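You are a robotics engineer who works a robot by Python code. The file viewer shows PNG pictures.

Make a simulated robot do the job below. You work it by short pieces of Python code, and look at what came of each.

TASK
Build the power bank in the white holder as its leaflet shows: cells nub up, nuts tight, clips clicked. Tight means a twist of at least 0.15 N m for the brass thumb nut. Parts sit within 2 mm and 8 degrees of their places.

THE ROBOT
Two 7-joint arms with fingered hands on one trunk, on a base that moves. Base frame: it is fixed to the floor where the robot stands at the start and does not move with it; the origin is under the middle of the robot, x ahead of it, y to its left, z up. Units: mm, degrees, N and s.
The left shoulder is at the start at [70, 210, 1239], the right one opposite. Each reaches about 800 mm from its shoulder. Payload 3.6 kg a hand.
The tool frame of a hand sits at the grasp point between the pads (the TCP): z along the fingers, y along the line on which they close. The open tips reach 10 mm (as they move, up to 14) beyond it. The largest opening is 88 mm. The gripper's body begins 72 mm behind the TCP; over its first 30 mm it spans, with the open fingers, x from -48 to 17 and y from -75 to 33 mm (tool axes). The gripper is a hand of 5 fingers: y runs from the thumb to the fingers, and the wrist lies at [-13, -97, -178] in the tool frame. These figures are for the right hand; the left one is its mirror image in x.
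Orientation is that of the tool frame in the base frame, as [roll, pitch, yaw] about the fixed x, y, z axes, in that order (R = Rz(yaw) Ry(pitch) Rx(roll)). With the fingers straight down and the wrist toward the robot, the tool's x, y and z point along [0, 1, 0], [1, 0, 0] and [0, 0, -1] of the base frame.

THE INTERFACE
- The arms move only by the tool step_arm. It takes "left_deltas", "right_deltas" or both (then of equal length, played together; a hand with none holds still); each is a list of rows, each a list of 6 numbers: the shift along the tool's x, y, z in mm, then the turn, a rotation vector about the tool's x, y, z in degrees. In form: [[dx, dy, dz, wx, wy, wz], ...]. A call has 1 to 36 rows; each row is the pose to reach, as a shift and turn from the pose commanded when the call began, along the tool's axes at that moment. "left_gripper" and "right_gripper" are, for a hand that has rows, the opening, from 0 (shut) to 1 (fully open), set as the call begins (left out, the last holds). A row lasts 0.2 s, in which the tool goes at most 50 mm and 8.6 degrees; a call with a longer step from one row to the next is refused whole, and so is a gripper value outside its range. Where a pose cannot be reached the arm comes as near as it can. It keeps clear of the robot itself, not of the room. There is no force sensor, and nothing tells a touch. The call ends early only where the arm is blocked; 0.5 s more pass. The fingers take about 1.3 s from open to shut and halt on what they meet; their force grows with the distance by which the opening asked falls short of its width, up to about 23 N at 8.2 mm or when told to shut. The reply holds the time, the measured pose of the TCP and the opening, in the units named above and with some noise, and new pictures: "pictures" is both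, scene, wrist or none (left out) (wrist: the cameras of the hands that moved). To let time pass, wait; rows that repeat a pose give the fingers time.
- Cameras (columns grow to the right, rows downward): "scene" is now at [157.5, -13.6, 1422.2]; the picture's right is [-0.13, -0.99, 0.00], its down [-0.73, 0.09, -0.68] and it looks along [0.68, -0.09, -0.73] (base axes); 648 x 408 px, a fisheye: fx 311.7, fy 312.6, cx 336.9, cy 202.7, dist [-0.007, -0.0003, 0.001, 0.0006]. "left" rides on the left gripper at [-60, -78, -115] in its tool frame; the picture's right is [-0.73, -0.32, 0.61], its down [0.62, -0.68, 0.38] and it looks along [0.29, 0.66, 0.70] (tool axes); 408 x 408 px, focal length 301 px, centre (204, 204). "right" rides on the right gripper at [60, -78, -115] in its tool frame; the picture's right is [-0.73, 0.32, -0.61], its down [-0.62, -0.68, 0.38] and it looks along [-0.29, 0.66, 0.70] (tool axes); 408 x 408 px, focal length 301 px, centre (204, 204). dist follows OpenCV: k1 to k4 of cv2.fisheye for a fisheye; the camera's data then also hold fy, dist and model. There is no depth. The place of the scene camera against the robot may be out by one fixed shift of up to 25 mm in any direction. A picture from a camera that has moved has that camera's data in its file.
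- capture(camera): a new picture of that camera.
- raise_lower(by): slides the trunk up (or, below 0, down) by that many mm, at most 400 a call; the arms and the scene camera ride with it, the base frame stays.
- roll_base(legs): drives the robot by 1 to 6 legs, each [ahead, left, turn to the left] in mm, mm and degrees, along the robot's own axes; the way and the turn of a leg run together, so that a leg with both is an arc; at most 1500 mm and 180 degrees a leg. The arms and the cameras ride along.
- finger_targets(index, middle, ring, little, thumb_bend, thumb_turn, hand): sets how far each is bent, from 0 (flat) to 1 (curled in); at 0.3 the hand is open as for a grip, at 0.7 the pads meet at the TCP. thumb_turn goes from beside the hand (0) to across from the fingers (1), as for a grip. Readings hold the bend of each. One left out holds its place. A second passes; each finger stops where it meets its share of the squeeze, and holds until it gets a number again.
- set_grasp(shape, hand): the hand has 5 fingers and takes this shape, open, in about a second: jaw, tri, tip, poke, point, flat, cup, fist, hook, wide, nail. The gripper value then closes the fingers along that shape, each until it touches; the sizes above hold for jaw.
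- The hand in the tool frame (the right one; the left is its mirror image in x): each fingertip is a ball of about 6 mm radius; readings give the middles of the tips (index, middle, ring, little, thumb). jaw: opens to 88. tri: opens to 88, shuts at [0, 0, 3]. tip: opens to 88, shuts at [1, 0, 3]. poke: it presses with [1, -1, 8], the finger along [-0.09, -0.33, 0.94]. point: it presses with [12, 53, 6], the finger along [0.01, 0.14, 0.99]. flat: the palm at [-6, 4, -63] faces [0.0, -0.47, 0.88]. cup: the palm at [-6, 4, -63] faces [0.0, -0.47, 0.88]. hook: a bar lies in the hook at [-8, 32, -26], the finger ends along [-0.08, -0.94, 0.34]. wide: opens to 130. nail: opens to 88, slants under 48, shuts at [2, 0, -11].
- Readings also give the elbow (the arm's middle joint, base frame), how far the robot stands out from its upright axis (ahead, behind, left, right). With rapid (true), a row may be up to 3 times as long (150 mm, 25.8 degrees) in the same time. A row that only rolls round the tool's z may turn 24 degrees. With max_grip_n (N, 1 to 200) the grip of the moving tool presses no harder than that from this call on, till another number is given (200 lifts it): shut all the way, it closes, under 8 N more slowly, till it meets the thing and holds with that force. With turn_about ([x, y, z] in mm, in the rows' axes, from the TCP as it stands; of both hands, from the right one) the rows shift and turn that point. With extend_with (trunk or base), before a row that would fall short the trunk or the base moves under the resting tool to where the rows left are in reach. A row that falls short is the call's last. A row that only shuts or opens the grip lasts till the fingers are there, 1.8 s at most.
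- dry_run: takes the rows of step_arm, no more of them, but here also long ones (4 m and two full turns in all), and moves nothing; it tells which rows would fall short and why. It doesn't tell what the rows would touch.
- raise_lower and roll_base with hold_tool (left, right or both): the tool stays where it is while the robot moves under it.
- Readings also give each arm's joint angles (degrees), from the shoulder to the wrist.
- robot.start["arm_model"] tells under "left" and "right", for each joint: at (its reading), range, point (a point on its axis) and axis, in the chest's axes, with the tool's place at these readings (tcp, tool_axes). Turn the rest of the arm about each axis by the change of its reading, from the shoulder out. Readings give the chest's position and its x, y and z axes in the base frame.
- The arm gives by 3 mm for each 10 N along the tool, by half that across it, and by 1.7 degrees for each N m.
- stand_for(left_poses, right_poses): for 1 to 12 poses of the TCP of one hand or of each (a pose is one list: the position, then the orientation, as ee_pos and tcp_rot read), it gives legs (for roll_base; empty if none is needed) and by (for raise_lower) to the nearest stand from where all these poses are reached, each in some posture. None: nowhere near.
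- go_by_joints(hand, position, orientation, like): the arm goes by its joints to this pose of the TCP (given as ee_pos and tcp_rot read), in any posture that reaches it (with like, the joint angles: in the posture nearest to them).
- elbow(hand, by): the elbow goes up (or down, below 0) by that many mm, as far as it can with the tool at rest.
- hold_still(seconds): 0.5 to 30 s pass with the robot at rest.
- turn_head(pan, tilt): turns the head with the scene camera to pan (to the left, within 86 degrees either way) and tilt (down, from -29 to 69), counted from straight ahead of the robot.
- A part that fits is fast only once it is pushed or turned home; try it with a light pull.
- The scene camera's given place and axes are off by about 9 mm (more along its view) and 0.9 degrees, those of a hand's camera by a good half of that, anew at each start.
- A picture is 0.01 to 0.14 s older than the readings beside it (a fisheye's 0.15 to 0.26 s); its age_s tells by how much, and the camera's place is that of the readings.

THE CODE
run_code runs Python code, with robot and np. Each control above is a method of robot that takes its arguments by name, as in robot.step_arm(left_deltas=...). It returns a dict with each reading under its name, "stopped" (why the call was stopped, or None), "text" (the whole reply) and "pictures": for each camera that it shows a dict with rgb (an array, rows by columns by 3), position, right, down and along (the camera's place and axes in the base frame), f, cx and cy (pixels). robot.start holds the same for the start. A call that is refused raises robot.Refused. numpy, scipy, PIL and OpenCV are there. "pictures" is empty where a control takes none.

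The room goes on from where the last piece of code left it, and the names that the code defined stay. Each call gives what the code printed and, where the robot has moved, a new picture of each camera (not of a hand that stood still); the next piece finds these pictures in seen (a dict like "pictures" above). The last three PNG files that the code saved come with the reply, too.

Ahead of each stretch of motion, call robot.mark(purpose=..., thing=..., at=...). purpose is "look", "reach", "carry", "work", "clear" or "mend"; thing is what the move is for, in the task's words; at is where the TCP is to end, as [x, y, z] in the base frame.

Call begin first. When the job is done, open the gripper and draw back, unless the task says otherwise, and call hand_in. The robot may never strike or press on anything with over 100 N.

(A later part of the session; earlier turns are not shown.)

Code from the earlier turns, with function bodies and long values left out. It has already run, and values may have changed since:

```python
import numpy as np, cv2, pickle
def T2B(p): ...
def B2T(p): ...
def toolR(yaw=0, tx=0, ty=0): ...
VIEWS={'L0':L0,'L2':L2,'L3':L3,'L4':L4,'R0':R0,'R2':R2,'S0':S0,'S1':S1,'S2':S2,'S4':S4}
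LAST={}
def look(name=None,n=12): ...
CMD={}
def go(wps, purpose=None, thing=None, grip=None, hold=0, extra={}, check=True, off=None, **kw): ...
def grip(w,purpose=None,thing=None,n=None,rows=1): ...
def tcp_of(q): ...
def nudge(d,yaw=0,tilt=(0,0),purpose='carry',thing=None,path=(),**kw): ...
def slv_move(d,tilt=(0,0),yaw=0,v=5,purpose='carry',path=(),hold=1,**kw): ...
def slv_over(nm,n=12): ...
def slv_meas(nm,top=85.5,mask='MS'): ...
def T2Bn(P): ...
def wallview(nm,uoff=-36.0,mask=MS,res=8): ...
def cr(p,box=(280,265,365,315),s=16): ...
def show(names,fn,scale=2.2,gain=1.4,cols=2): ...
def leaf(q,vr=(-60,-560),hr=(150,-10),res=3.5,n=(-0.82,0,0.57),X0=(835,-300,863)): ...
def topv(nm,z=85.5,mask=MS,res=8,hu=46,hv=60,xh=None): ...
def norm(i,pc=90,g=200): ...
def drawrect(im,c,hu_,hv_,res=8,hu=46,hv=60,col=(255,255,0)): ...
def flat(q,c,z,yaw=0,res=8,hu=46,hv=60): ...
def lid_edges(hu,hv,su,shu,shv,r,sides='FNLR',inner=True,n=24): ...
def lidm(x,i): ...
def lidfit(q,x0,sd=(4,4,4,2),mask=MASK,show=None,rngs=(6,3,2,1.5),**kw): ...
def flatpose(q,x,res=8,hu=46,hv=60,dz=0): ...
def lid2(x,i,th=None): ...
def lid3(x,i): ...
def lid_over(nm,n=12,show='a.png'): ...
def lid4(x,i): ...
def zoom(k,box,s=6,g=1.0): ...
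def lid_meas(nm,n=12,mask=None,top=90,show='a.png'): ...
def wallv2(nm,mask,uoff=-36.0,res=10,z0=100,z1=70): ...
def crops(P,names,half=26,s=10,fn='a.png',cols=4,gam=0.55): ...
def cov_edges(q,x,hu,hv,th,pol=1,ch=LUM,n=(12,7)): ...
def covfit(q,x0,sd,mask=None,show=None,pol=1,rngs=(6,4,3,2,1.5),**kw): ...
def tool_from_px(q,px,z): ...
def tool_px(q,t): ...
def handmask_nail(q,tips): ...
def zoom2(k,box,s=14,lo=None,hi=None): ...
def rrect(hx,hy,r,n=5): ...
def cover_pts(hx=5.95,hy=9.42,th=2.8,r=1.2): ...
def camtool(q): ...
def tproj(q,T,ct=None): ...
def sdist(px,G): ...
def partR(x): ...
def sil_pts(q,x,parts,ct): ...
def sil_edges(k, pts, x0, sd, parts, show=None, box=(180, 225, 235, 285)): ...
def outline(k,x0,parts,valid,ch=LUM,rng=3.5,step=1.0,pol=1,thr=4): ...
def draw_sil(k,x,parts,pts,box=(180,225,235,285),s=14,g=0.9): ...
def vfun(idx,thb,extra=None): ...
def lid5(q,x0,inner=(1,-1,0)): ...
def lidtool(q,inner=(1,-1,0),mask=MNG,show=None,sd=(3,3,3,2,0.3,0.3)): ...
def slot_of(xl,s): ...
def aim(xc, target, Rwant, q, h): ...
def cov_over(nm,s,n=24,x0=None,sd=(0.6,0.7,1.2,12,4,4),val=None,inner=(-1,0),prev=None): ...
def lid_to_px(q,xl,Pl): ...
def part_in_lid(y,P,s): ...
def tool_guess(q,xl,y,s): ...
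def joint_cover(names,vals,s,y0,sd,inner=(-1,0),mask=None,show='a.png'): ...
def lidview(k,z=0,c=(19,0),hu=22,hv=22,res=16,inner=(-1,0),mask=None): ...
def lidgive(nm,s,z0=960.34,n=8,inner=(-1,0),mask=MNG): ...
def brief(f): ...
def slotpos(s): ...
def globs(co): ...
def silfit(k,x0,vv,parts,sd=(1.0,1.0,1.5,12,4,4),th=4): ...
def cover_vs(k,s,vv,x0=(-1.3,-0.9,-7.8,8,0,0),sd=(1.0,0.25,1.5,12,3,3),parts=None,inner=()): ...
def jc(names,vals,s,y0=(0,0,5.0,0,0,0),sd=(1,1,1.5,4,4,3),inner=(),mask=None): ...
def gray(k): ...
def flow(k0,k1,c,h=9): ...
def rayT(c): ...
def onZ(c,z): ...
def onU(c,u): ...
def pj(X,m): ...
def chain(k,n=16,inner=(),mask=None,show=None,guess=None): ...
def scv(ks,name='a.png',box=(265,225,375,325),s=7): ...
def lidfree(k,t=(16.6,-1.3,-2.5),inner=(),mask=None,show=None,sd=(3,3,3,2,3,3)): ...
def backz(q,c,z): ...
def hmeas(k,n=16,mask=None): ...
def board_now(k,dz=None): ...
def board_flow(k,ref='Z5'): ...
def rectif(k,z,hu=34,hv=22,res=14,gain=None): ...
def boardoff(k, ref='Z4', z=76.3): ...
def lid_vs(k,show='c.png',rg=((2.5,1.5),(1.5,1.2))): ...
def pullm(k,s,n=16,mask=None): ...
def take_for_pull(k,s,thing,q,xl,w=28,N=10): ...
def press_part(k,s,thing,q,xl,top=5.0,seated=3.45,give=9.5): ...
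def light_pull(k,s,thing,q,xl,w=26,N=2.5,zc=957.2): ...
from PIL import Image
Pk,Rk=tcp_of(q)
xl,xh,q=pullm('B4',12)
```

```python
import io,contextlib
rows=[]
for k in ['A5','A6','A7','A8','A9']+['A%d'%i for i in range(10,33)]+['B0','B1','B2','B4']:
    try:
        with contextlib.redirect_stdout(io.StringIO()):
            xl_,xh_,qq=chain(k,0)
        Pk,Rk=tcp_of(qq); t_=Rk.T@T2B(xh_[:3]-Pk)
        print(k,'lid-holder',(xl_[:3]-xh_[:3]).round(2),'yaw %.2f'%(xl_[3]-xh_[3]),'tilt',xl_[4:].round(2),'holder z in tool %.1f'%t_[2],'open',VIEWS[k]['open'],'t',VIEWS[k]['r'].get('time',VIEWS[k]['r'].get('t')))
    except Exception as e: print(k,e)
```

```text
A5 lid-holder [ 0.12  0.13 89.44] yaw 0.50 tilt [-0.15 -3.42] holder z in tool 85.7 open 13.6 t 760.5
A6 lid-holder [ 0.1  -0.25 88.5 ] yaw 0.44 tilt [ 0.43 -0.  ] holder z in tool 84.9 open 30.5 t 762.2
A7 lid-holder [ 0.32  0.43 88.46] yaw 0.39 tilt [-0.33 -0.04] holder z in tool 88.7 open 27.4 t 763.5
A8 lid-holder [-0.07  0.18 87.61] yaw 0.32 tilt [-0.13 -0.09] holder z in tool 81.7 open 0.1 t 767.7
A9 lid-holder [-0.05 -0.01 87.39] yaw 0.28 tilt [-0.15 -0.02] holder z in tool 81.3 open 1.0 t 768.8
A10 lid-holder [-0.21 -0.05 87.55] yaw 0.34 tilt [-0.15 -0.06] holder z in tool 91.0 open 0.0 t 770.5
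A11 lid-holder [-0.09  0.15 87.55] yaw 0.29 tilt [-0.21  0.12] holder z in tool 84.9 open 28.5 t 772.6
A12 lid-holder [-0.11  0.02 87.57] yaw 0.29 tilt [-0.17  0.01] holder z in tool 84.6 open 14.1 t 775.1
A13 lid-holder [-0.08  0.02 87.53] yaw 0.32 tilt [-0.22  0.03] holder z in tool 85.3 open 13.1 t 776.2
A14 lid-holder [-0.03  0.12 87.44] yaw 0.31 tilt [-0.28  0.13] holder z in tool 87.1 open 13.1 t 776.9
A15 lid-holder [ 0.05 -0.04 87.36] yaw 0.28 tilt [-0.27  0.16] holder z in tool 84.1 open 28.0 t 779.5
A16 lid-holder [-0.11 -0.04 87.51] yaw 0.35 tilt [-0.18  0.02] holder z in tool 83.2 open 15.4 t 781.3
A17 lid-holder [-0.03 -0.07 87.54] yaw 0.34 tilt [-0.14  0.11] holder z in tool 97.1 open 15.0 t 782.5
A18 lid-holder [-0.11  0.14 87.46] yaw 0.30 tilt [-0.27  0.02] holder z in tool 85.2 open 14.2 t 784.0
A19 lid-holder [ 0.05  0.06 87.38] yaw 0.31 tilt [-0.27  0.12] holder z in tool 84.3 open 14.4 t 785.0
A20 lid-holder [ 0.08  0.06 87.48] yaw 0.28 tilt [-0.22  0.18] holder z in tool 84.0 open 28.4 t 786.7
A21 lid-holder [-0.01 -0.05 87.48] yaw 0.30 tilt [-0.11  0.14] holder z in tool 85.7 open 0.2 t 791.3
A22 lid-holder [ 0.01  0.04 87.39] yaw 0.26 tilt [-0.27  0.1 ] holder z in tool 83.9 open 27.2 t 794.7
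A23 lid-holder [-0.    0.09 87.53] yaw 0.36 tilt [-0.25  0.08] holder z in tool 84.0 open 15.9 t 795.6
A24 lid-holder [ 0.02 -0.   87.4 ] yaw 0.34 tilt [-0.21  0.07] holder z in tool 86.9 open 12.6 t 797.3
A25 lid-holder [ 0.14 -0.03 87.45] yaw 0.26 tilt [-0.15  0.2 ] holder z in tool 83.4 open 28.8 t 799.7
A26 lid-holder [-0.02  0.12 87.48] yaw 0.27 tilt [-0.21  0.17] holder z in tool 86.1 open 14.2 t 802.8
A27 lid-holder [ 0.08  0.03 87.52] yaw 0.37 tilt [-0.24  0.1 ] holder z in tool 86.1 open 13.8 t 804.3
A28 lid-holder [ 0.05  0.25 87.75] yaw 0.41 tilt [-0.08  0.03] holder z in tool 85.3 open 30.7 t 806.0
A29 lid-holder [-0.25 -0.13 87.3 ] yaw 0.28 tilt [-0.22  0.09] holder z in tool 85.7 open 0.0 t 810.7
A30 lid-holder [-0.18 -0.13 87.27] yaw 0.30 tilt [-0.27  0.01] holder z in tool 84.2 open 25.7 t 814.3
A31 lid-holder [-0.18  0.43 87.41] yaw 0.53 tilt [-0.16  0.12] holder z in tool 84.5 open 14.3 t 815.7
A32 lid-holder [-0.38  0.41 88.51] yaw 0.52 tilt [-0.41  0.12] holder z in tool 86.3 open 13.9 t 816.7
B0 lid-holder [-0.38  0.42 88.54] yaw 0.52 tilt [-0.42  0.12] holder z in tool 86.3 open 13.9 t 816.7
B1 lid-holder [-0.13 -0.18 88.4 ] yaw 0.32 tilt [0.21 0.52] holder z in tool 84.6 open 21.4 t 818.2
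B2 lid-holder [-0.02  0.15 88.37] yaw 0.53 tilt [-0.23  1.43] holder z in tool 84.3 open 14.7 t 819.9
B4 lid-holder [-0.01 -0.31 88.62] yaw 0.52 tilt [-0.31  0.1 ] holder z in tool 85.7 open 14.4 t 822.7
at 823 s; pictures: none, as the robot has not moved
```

```python
Pn,Rn=tcp_of(q); S_=slot_of(xl,0); Rw=toolR(-89.1,0,0)
d=S_-B2T(Rw@np.array([-2.7,-1.4,0]))-Pn; d[2]=0; print(d, Pn[2]-S_[2])
P0=CMD['P']+CMD['off']
r=go([(P0+[0,0,0.3],Rw,0.15),(P0+d*0.15+[0,0,2.2],Rw,3),(P0+d+[0,0,2.2],Rw,6)],'mend','white lid',grip=24,extra={'max_grip_n':12})
xl,xh,q=pullm('B5',0,16)
```

```text
[-18.85068625  -0.40148333   0.        ] -2.905215056157431
t=825.4 TCP [524.8, -293.1, 957.4] yaw/tilt [-89.27, 0.1, -0.18]  err [0.6, 0.7, -2.2] rot [-0.17, -0.11, -0.17] open 23.9 q [116, 42, -118, 126, 88, -35, 18] 
B5 CMDz 959.60 holder z in tool 86.20 | lid-holder [ 0.3  -0.33 88.72] yaw/tilt [ 0.94 -0.08  0.44] | open 23.9
   rel -1.20 seat in tool [-2.6  -1.58 -2.52] [[-2.1, 18.1, -10.8], [-2.2, -19.5, -11.4]]
at 825 s; pictures: scene, left
```

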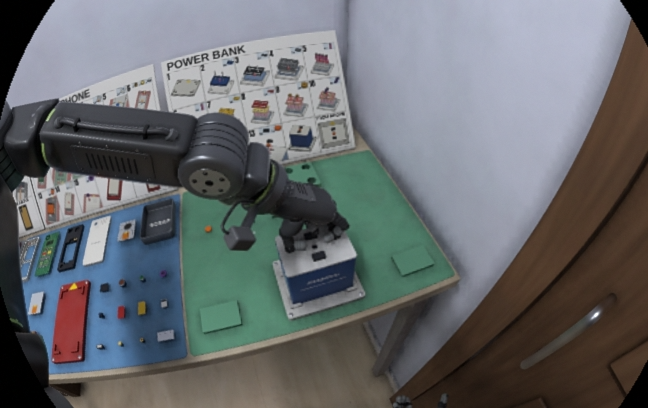

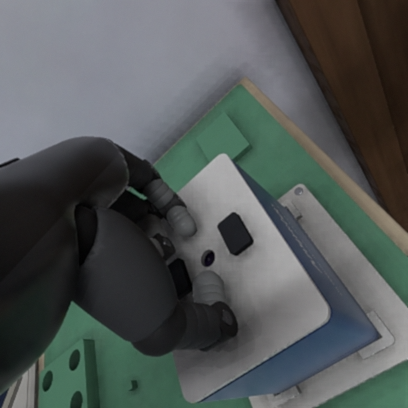

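```python
P0=CMD['P']+CMD['off']
r=go([(P0+[0,0,-0.9],Rw,0.3),(P0+[0,0,-13.3],Rw,3)],'mend','white lid',grip=0,hold=1,extra={'max_grip_n':12})
xl,xh,q=pullm('B6',0,24)
print('yaw-holder %.2f'%(xl[3]-xh[3]))
Image.fromarray(np.hstack([np.array(zoom(k,(140,100,408,408),3,0.8)) for k in ('A9','B6')])).save('a.png')
```

```text
t=828.9 TCP [525.0, -294.4, 952.2] yaw/tilt [-89.27, 0.04, -0.7]  err [0.8, -0.7, 5.9] rot [-0.7, -0.05, -0.17] open 0.3 q [115, 42, -118, 126, 87, -34, 19] 
B6 CMDz 946.30 holder z in tool 81.64 | lid-holder [-0.06 -0.07 87.45] yaw/tilt [ 0.96  0.01 -0.04] | open 0.3
   rel 7.54 seat in tool [-2.48 -2.4  -5.81] [[-4.4, 1.8, -11.7], [-2.0, -6.2, -12.6]]
yaw-holder 0.47
at 829 s; pictures: scene, left, a.png
```

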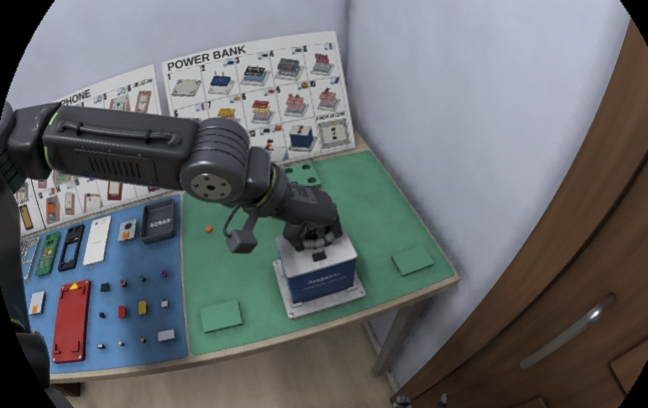

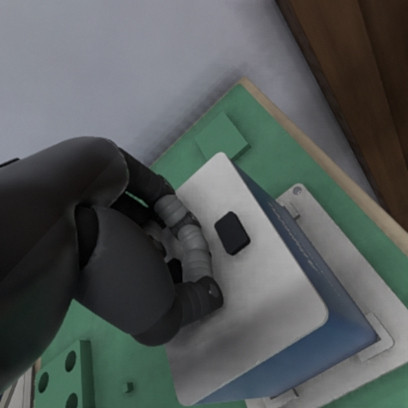

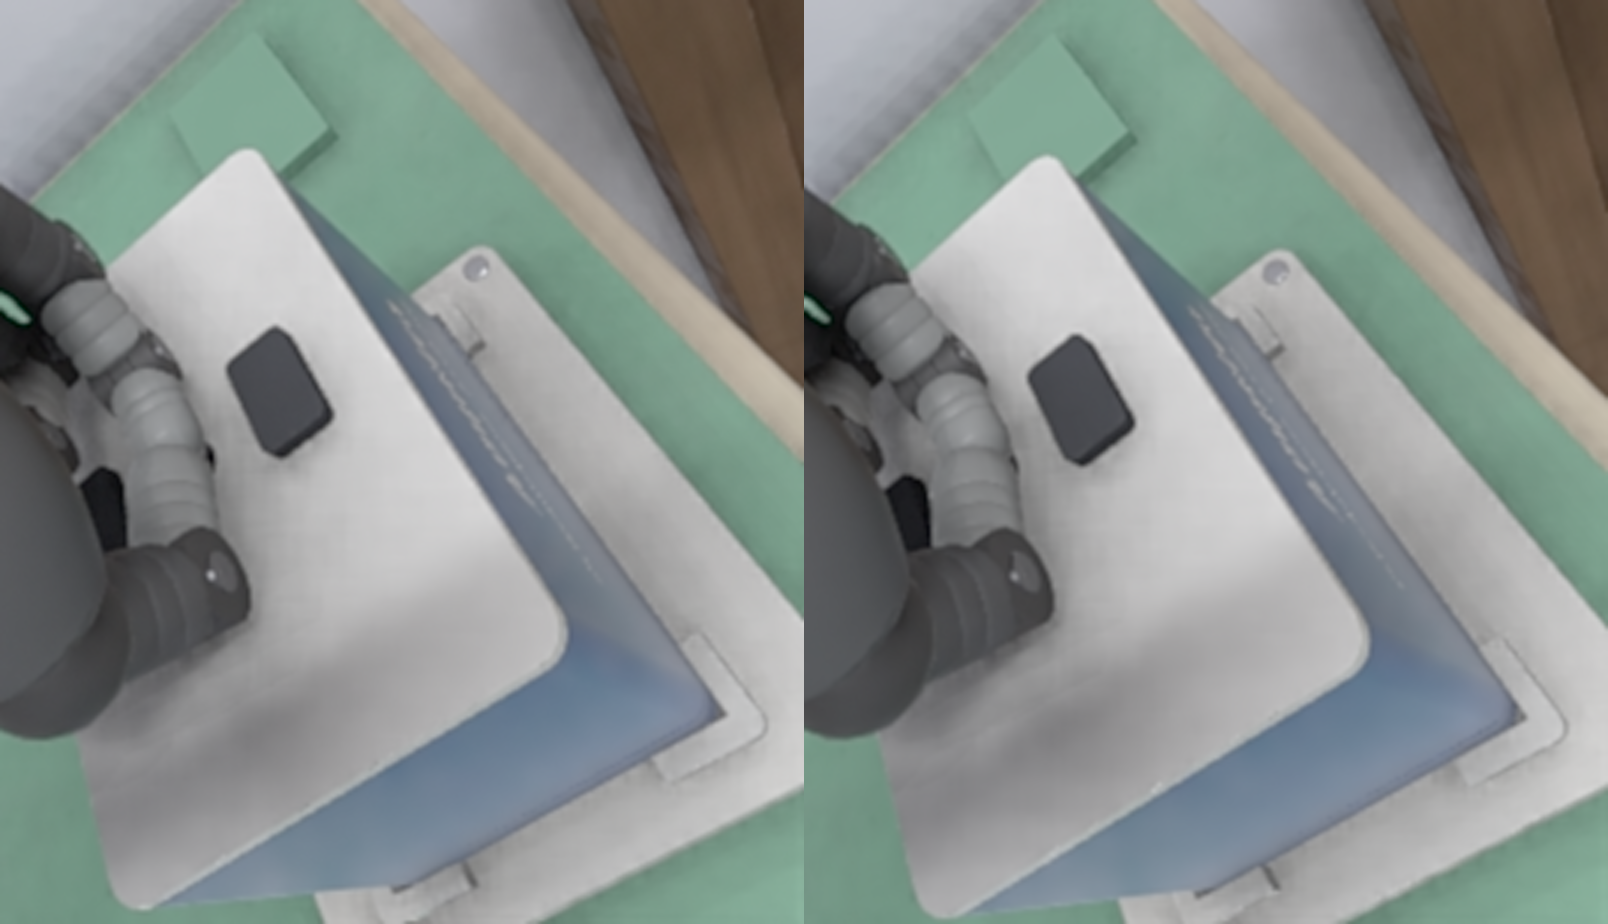

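```python
Pn,Rn=tcp_of(q); st=Rn.T@T2B(slot_of(xl,-1)-Pn); print(st)
# under load the hand is bent about 1 mm aside; aim by the unloaded picture B5
with contextlib.redirect_stdout(io.StringIO()): xl5,xh5,q5=chain('B5',0)
P5,R5=tcp_of(q5); xs=xl5.copy(); xs[:3]=xh5[:3]+(xl[:3]-xh[:3]); xs[3:]=xl[3:]
st=R5.T@T2B(slot_of(xs,-1)-P5); d=B2T(R5@np.array([st[0]+2.2,st[1]+1.3,0])); d[2]=0; print(st,d)
nudge((0,0,959.5-CMD['P'][2]),purpose='work',thing='white lid',v=6)
P0=CMD['P']+CMD['off']
r=go([(P0+d*0.15+[0,0,2.3],Rw,3),(P0+d*0.85+[0,0,1.5],Rw,6),(P0+d+[0,0,-2.5],Rw,2.5)],'work','black port cover',grip=26,hold=1,extra={'max_grip_n':2.5})
xl,xh,q=pullm('B7',-1,24); print('yaw-holder %.2f'%(xl[3]-xh[3]))
```

```text
[-21.51327567  -2.31980875  -5.80474122]
[-21.99827813  -1.7739418   -1.27216553] [-19.80267546   0.2215081    0.        ]
t=830.3 TCP [524.9, -292.6, 957.3] yaw/tilt [-89.32, 0.02, -0.12]  err [0.7, 1.2, -2.2] rot [-0.12, -0.02, -0.22] open 0.3 q [116, 42, -118, 126, 89, -35, 18] 
t=832.0 TCP [505.3, -292.9, 954.6] yaw/tilt [-89.3, 0.09, -0.14]  err [0.9, 0.6, -2.4] rot [-0.14, -0.09, -0.2] open 25.6 q [117, 41, -118, 129, 84, -35, 25] 
B7 CMDz 957.00 holder z in tool 84.63 | lid-holder [-0.06 -0.19 87.27] yaw/tilt [ 0.93 -0.03  0.15] | open 25.6
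   rel -0.17 seat in tool [-1.95 -1.14 -2.72] [[-2.4, 18.8, -10.0], [-2.0, -19.1, -11.8]]
yaw-holder 0.44
at 832 s; pictures: scene, left
```

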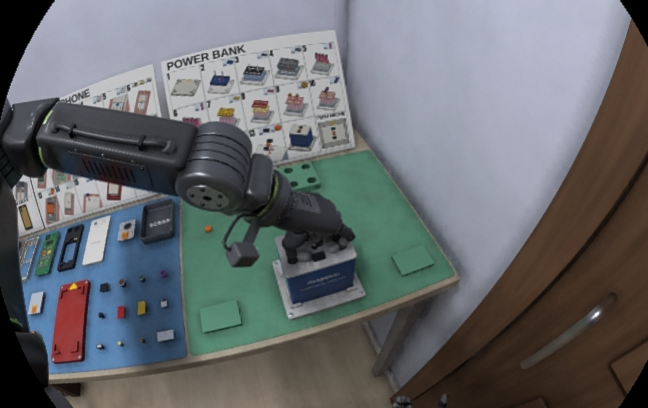

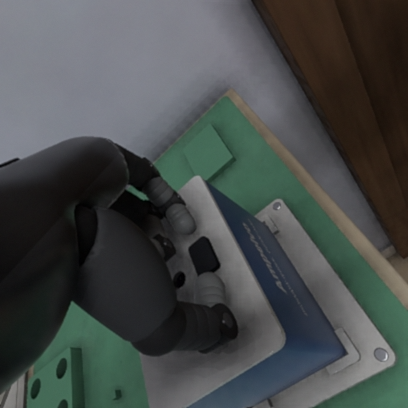

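```python
grip(0,'work','black port cover',2.5,5)
xl,xh,q=pullm('B8',-1,24); print('yaw-holder %.2f'%(xl[3]-xh[3]))
nudge((0,0,2.0),purpose='work',thing='black port cover',v=1.0)
xl,xh,q=pullm('B9',-1,24); print('yaw-holder %.2f'%(xl[3]-xh[3]))
Image.fromarray(np.hstack([np.array(zoom(k,(160,210,250,310),6,0.7)) for k in ('B7','B8','B9')])).save('a.png')
```

```text
t=833.8 TCP [505.2, -293.1, 954.8] yaw/tilt [-89.32, 0.1, -0.16]  err [0.8, 0.5, -2.2] rot [-0.15, -0.1, -0.22] open 14.0 q [117, 41, -118, 129, 84, -35, 25] 
   tips [-2.2, 12.0, -10.2] [-1.7, -16.2, -11.1] bend [0.73, 0.96, 0.98, 0.99, 0.5, 1.0]
B8 CMDz 957.00 holder z in tool 85.05 | lid-holder [-0.12  0.39 87.48] yaw/tilt [0.97 0.03 0.11] | open 14.0
   rel 0.25 seat in tool [-1.87 -1.82 -2.5 ] [[-2.2, 12.0, -10.2], [-1.7, -16.2, -11.1]]
yaw-holder 0.48
t=834.7 TCP [505.7, -293.3, 956.6] yaw/tilt [-89.42, 0.08, -0.19]  err [1.3, 0.3, -2.4] rot [-0.19, -0.08, -0.32] open 13.8 q [117, 41, -118, 129, 84, -35, 25] 
B9 CMDz 959.00 holder z in tool 85.35 | lid-holder [-0.15  0.42 87.4 ] yaw/tilt [0.84 0.   0.2 ] | open 13.8
   rel -1.45 seat in tool [-1.83 -1.75 -2.14] [[-2.2, 12.0, -10.2], [-1.7, -16.2, -11.1]]
yaw-holder 0.41
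at 835 s; pictures: scene, left, a.png
```

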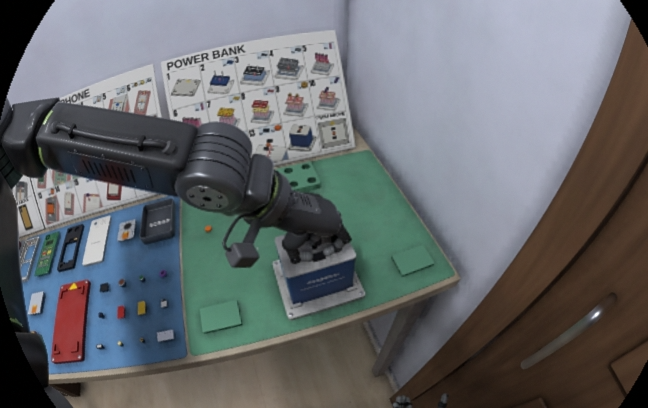

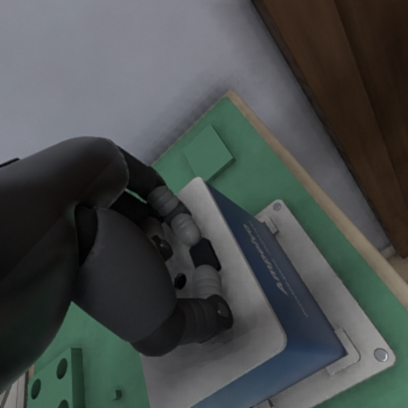

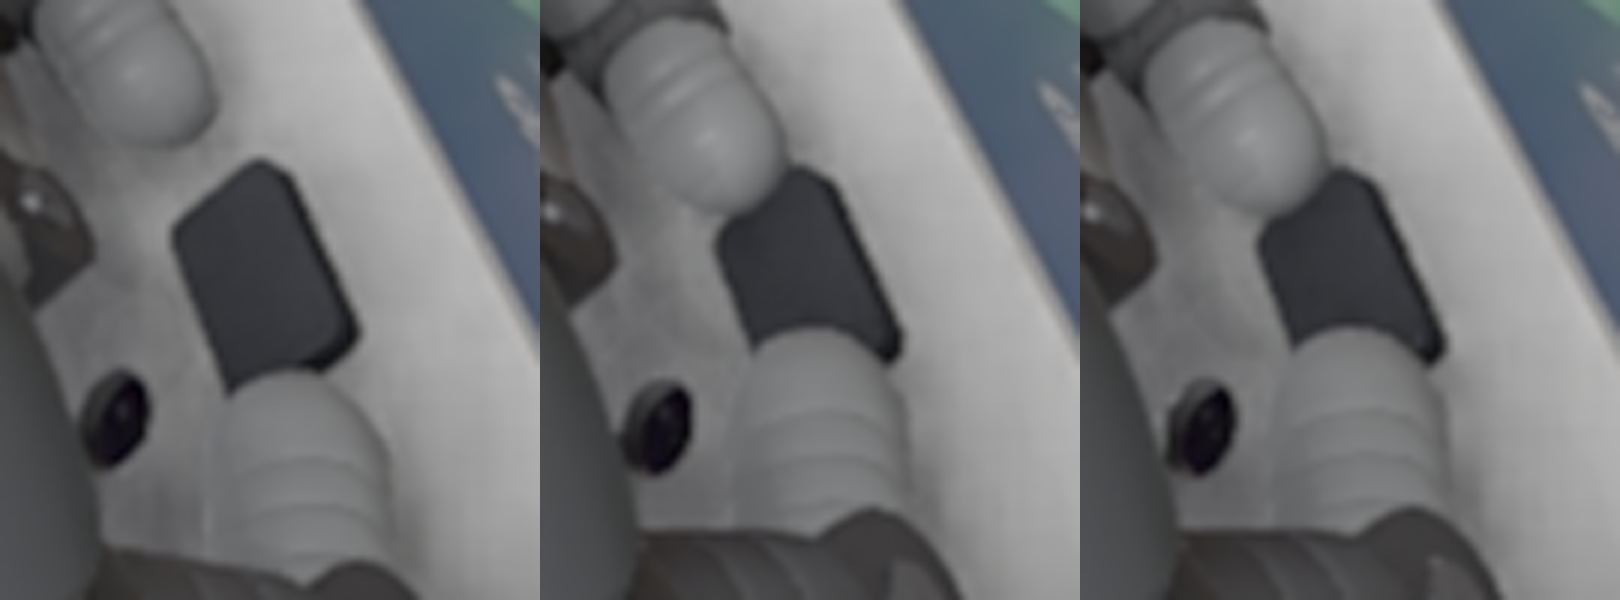

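```python
Image.fromarray(np.hstack([np.array(zoom(k,(180,160,408,408),3.5,0.6)) for k in ('B7','B8')])).save('a.png')
a=VIEWS['B7']['rgb'].astype(float).mean(2); b=VIEWS['B8']['rgb'].astype(float).mean(2)
dd=np.clip(128+(b-a*b.mean()/a.mean())*6,0,255).astype(np.uint8)
Image.fromarray(dd).resize((1224,1224),Image.LANCZOS).save('b.png')
for nm,c_,h_ in (('screw R',(381,354),8),('screw T',(278,207),8),('holder corner block',(350,352),10),('text1',(252,240),9),('text2',(280,286),9),('lid corner',(280,340),10),('lid corner top',(197,181),7),('hole',(179,281),7),('sleeve bottom corner',(342,352),6)):
    print(nm,flow('B7','B8',c_,h_)[0].round(2),flow('B8','B9',c_,h_)[0].round(2))
```

```text
screw R [0.16 0.34] [-0.18 -0.03]
screw T [0.29 0.33] [0.04 0.21]
holder corner block [0.14 0.41] [-0.09 -0.11]
text1 [0.57 1.17] [0.19 0.13]
text2 [0.67 1.48] [0.14 0.02]
lid corner [1.01 1.78] [ 0.11 -0.05]
lid corner top [0.54 1.16] [0.25 0.18]
hole [0.54 1.59] [0.64 0.18]
sleeve bottom corner [0.16 0.43] [-0.04 -0.07]
at 835 s; pictures: a.png, b.png
```

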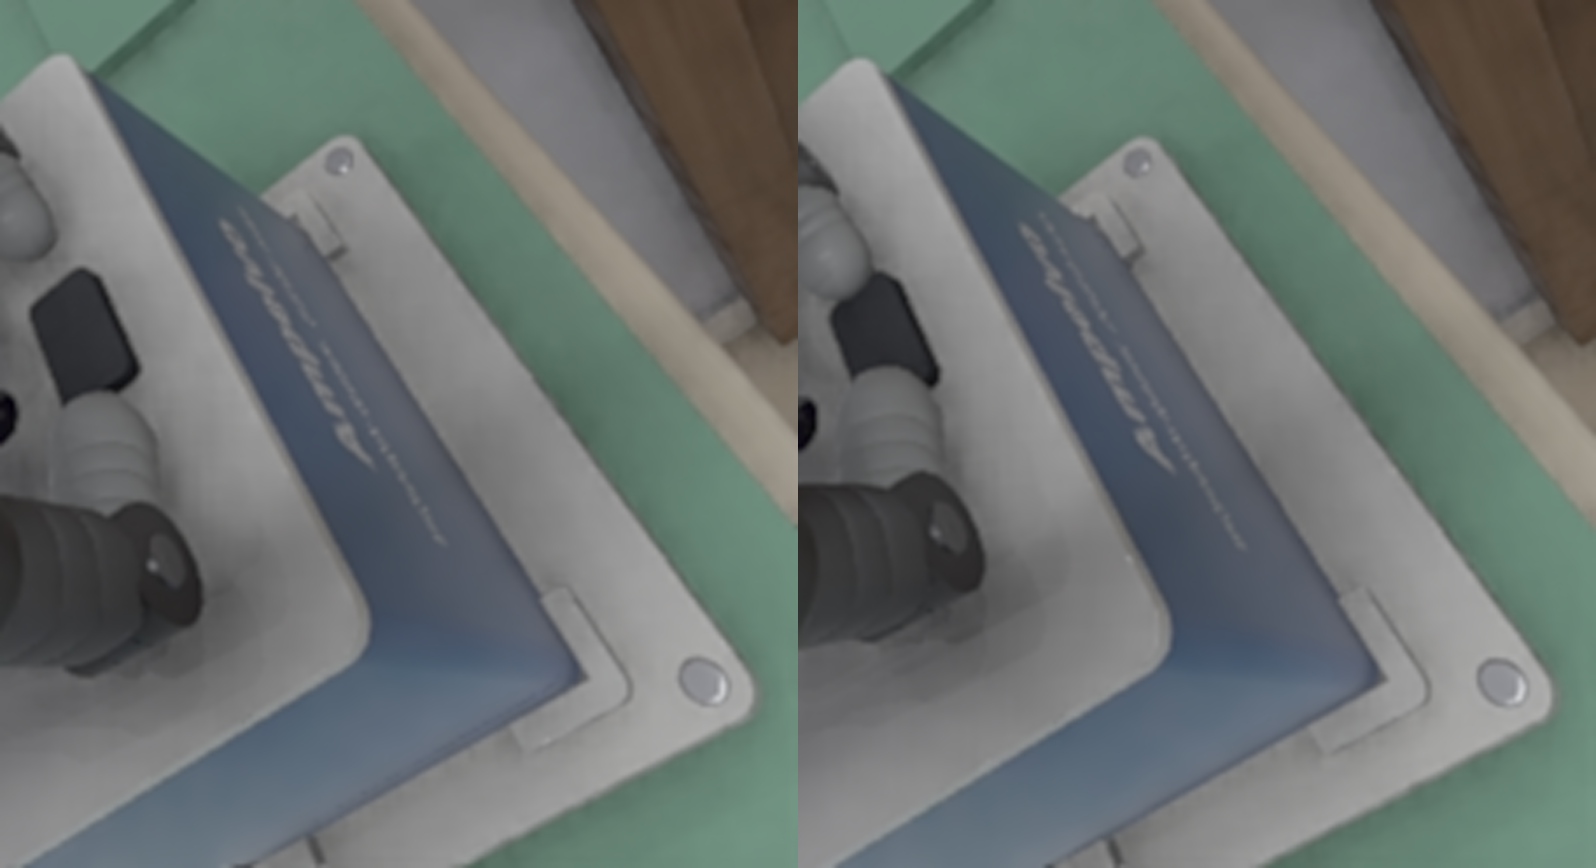

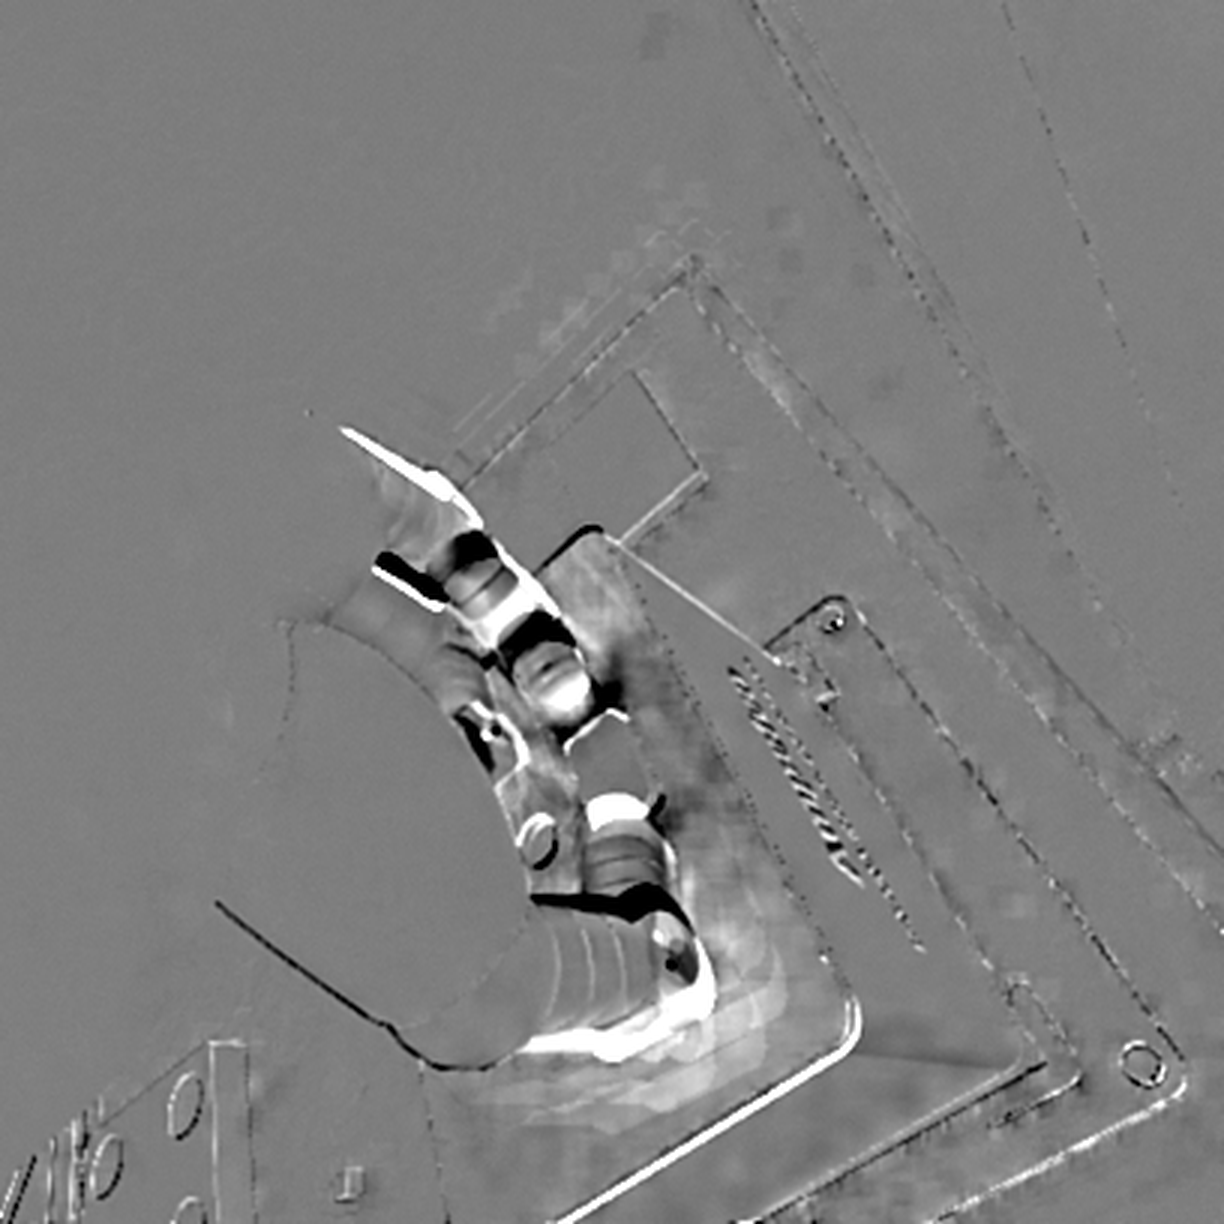

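```python
def enh(k,box,s):
    a=VIEWS[k]['rgb'].astype(float)[box[1]:box[3],box[0]:box[2]]
    lo,hi=np.percentile(a,0.5),np.percentile(a,75)
    a=np.clip((a-lo)/(hi-lo),0,1)*255
    return np.array(Image.fromarray(a.astype(np.uint8)).resize(((box[2]-box[0])*s,(box[3]-box[1])*s),Image.BICUBIC))
Image.fromarray(np.hstack([enh(k,(270,320,365,408),8) for k in ('B7','B8')])).save('a.png')
Image.fromarray(np.vstack([np.hstack([enh(k,(290,310,408,390),5) for k in row]) for row in (('A22','A23','A25'),('A28','A29','A30'),('A31','A32','B1'))])).save('b.png')
```

```text
at 835 s; pictures: a.png, b.png
```

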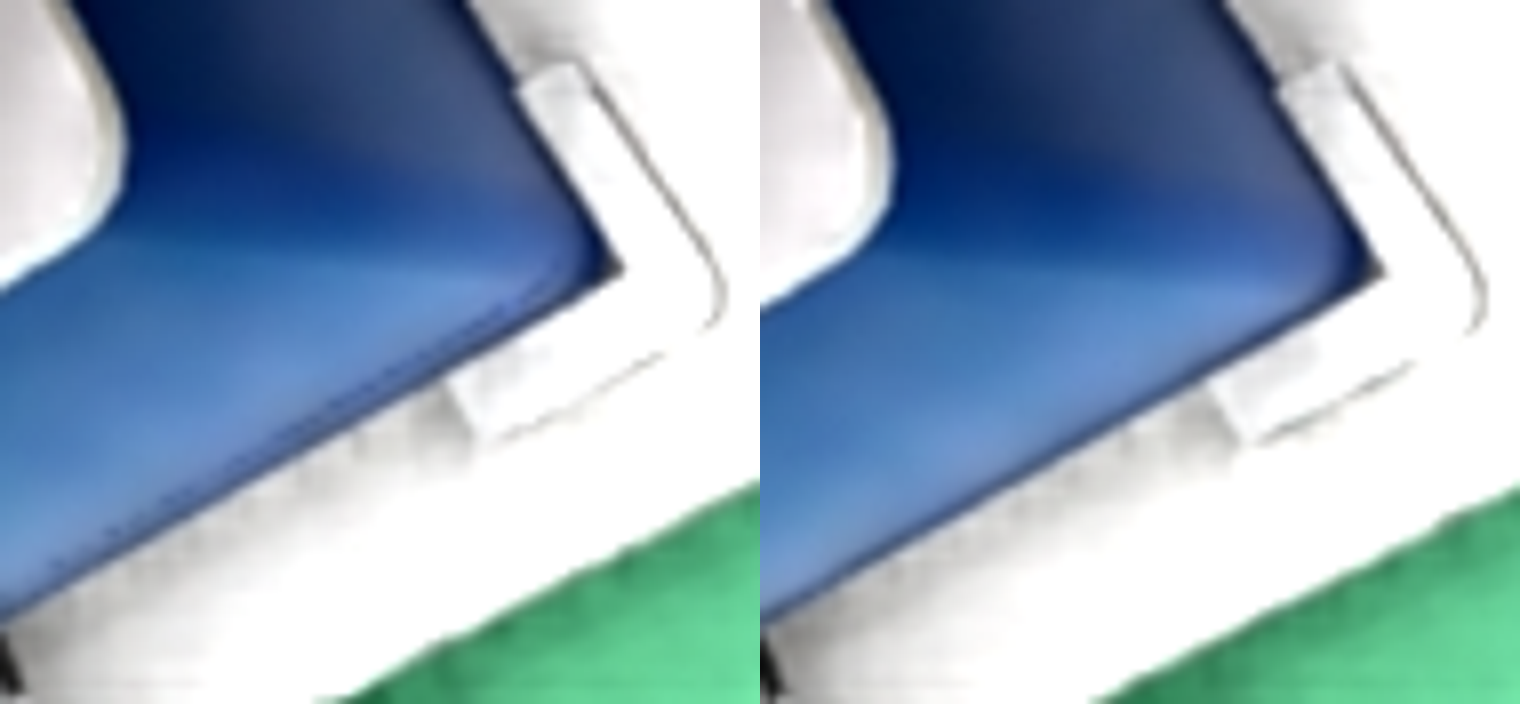

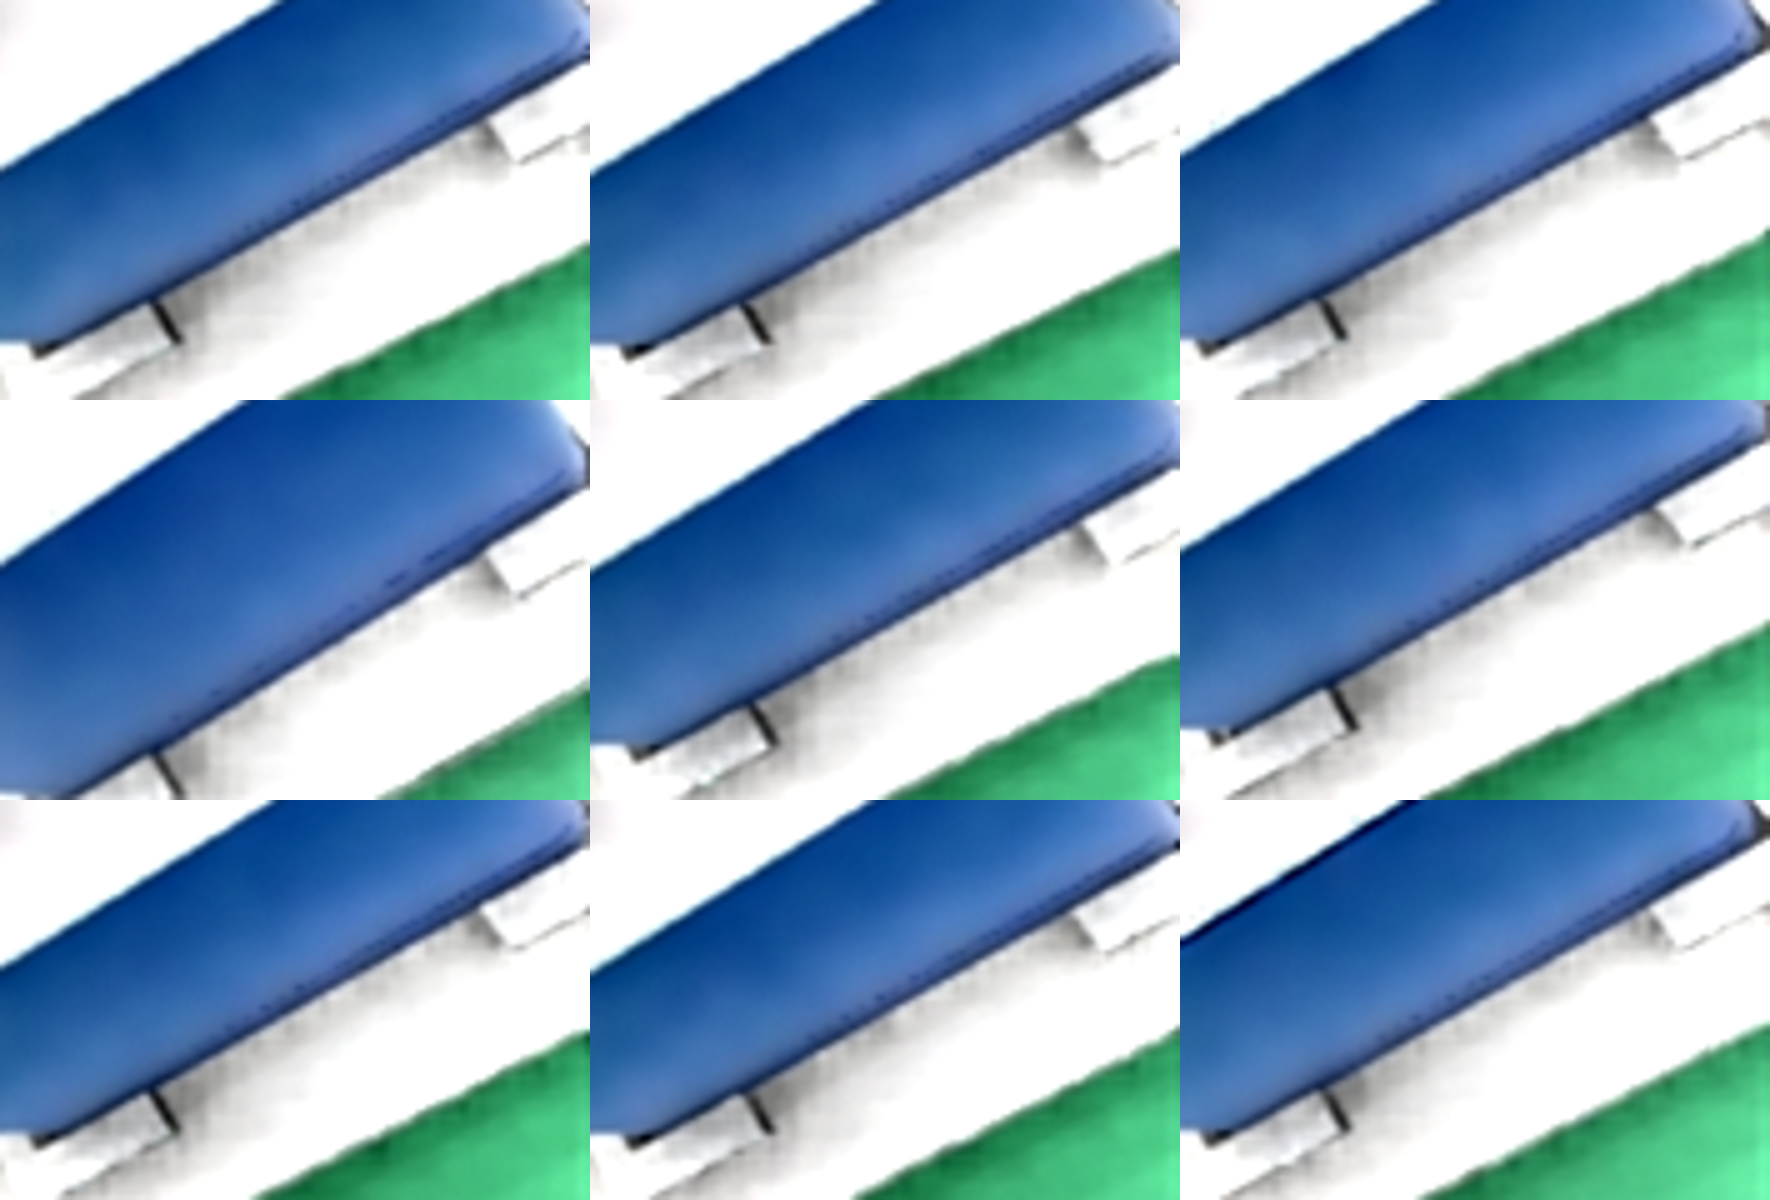

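```python
nudge((0,0,1.5),purpose='work',thing='blue sleeve',v=0.75)
xl,xh,q=pullm('B10',-1,24); print('yaw-holder %.2f'%(xl[3]-xh[3]))
for nm,c_,h_ in (('screw R',(381,354),8),('screw T',(278,207),8),('text1',(252,240),9),('text2',(280,286),9),('lid corner',(280,340),10),('lid corner top',(197,181),7),('hole',(179,281),7),('cover',(208,250),6)):
    print(nm,flow('B9','B10',c_,h_)[0].round(2))
a=VIEWS['B9']['rgb'].astype(float).mean(2); b=VIEWS['B10']['rgb'].astype(float).mean(2)
dd=np.clip(128+(b-a*b.mean()/a.mean())*6,0,255).astype(np.uint8)
Image.fromarray(dd).resize((1224,1224),Image.LANCZOS).save('b.png')
Image.fromarray(np.hstack([enh(k,(240,190,375,408),5) for k in ('B9','B10')])).save('a.png')
```

```text
t=835.4 TCP [505.7, -293.6, 956.5] yaw/tilt [-89.41, 0.16, -0.17]  err [1.3, 0.0, -4.0] rot [-0.17, -0.16, -0.31] open 13.7 q [117, 41, -118, 129, 84, -35, 25] 
B10 CMDz 960.50 holder z in tool 86.64 | lid-holder [-0.14  0.46 87.62] yaw/tilt [ 0.78 -0.11  0.39] | open 13.7
   rel -1.66 seat in tool [-1.8  -1.75 -1.16] [[-2.2, 12.0, -10.2], [-2.7, -14.6, -11.8]]
yaw-holder 0.37
screw R [ 0.6  -0.16]
screw T [0.77 0.31]
text1 [0.87 0.31]
text2 [0.87 0.15]
lid corner [0.97 0.06]
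lid corner top [0.92 0.61]
hole [1.2  0.33]
cover [-0.04 -1.93]
at 835 s; pictures: scene, b.png, a.png
```

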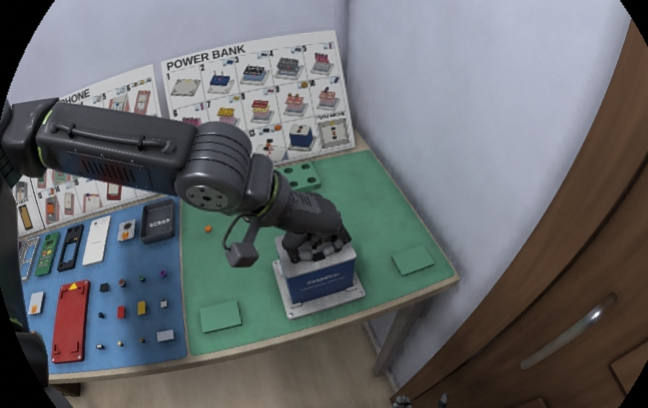

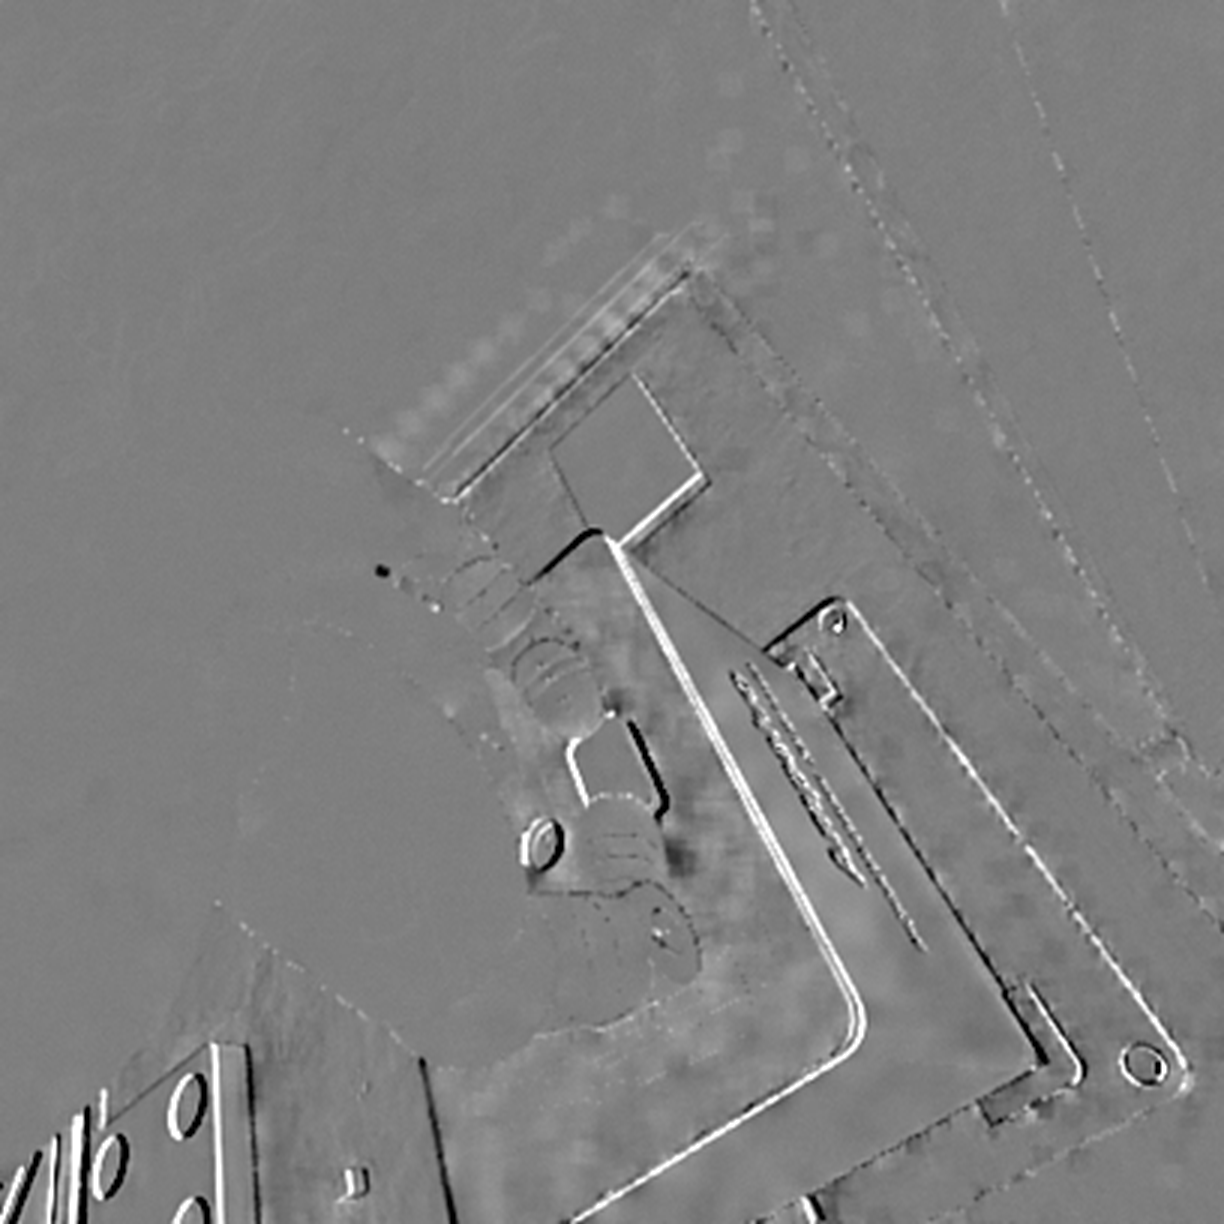

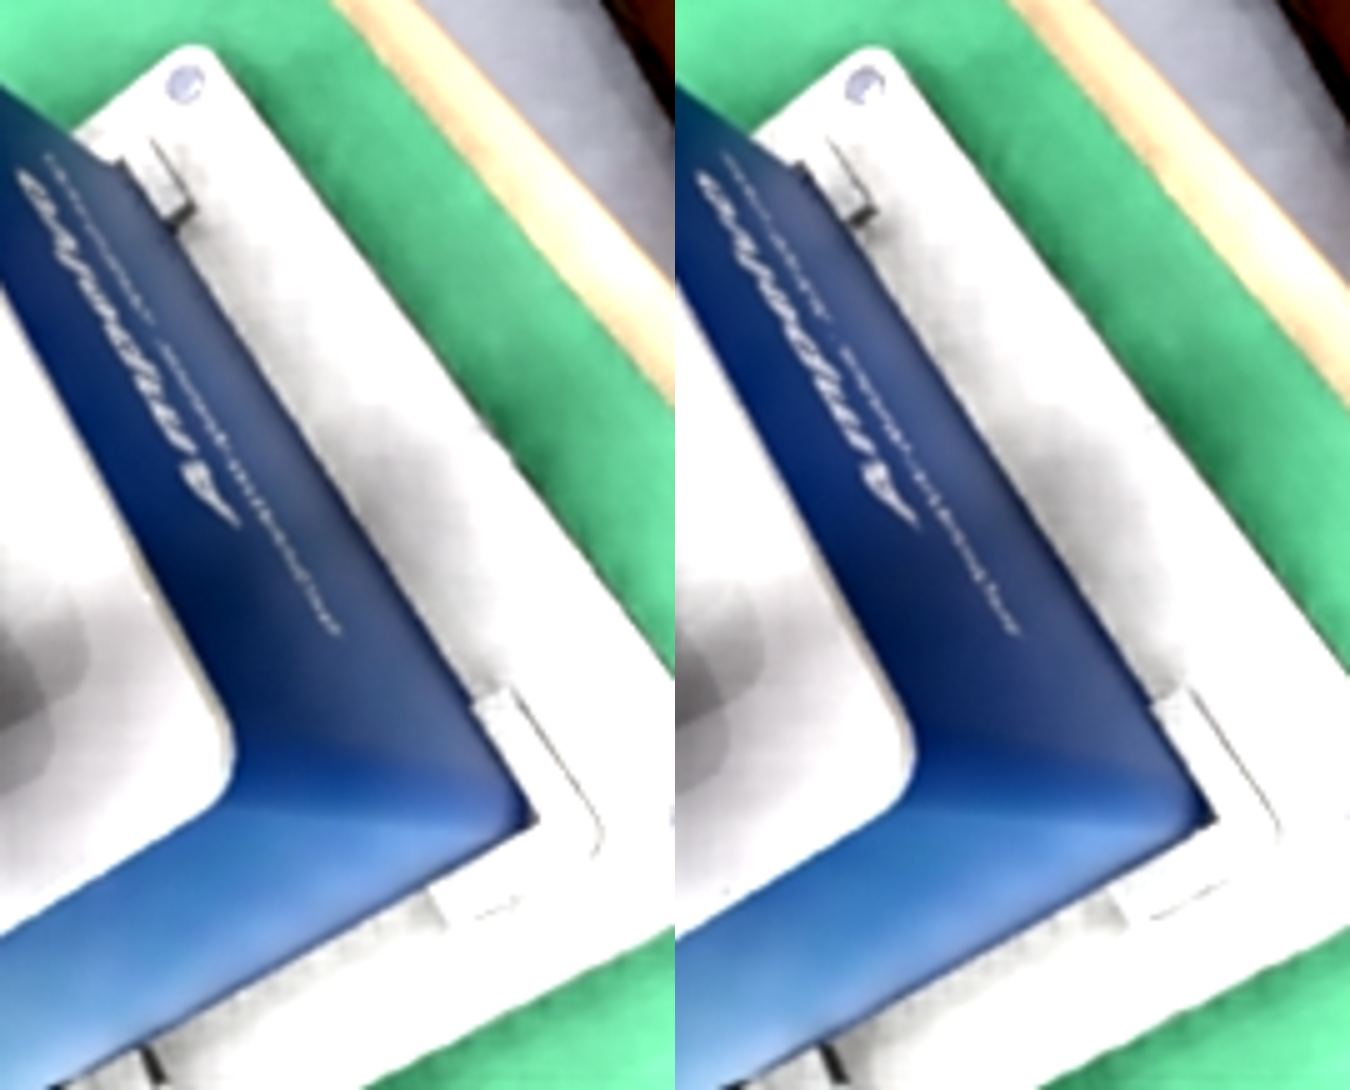

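```python
P0=CMD['P']+CMD['off']
r=go([(P0+[0,0,-0.5],Rw,0.25),(P0+[0,0.3,-3.9],Rw,1.7)],'work','blue sleeve',grip=22,extra={'max_grip_n':8})
xl,xh,q=pullm('B11',-1,24); print('yaw-holder %.2f'%(xl[3]-xh[3]))
Image.fromarray(np.hstack([enh(k,(270,320,365,408),6) for k in ('B7','B10','B11')])).save('a.png')
```

```text
t=837.8 TCP [504.8, -294.1, 955.3] yaw/tilt [-89.39, 0.09, -0.28]  err [0.4, -0.9, -1.3] rot [-0.28, -0.09, -0.29] open 22.4 q [116, 41, -118, 129, 83, -35, 26] 
B11 CMDz 956.60 holder z in tool 84.59 | lid-holder [-0.16  0.53 88.27] yaw/tilt [ 0.87 -0.1  -0.17] | open 22.4
   rel 0.19 seat in tool [-1.36 -2.38 -3.65] [[-1.8, 16.6, -9.9], [-0.9, -17.3, -11.6]]
yaw-holder 0.47
at 838 s; pictures: scene, left, a.png
```

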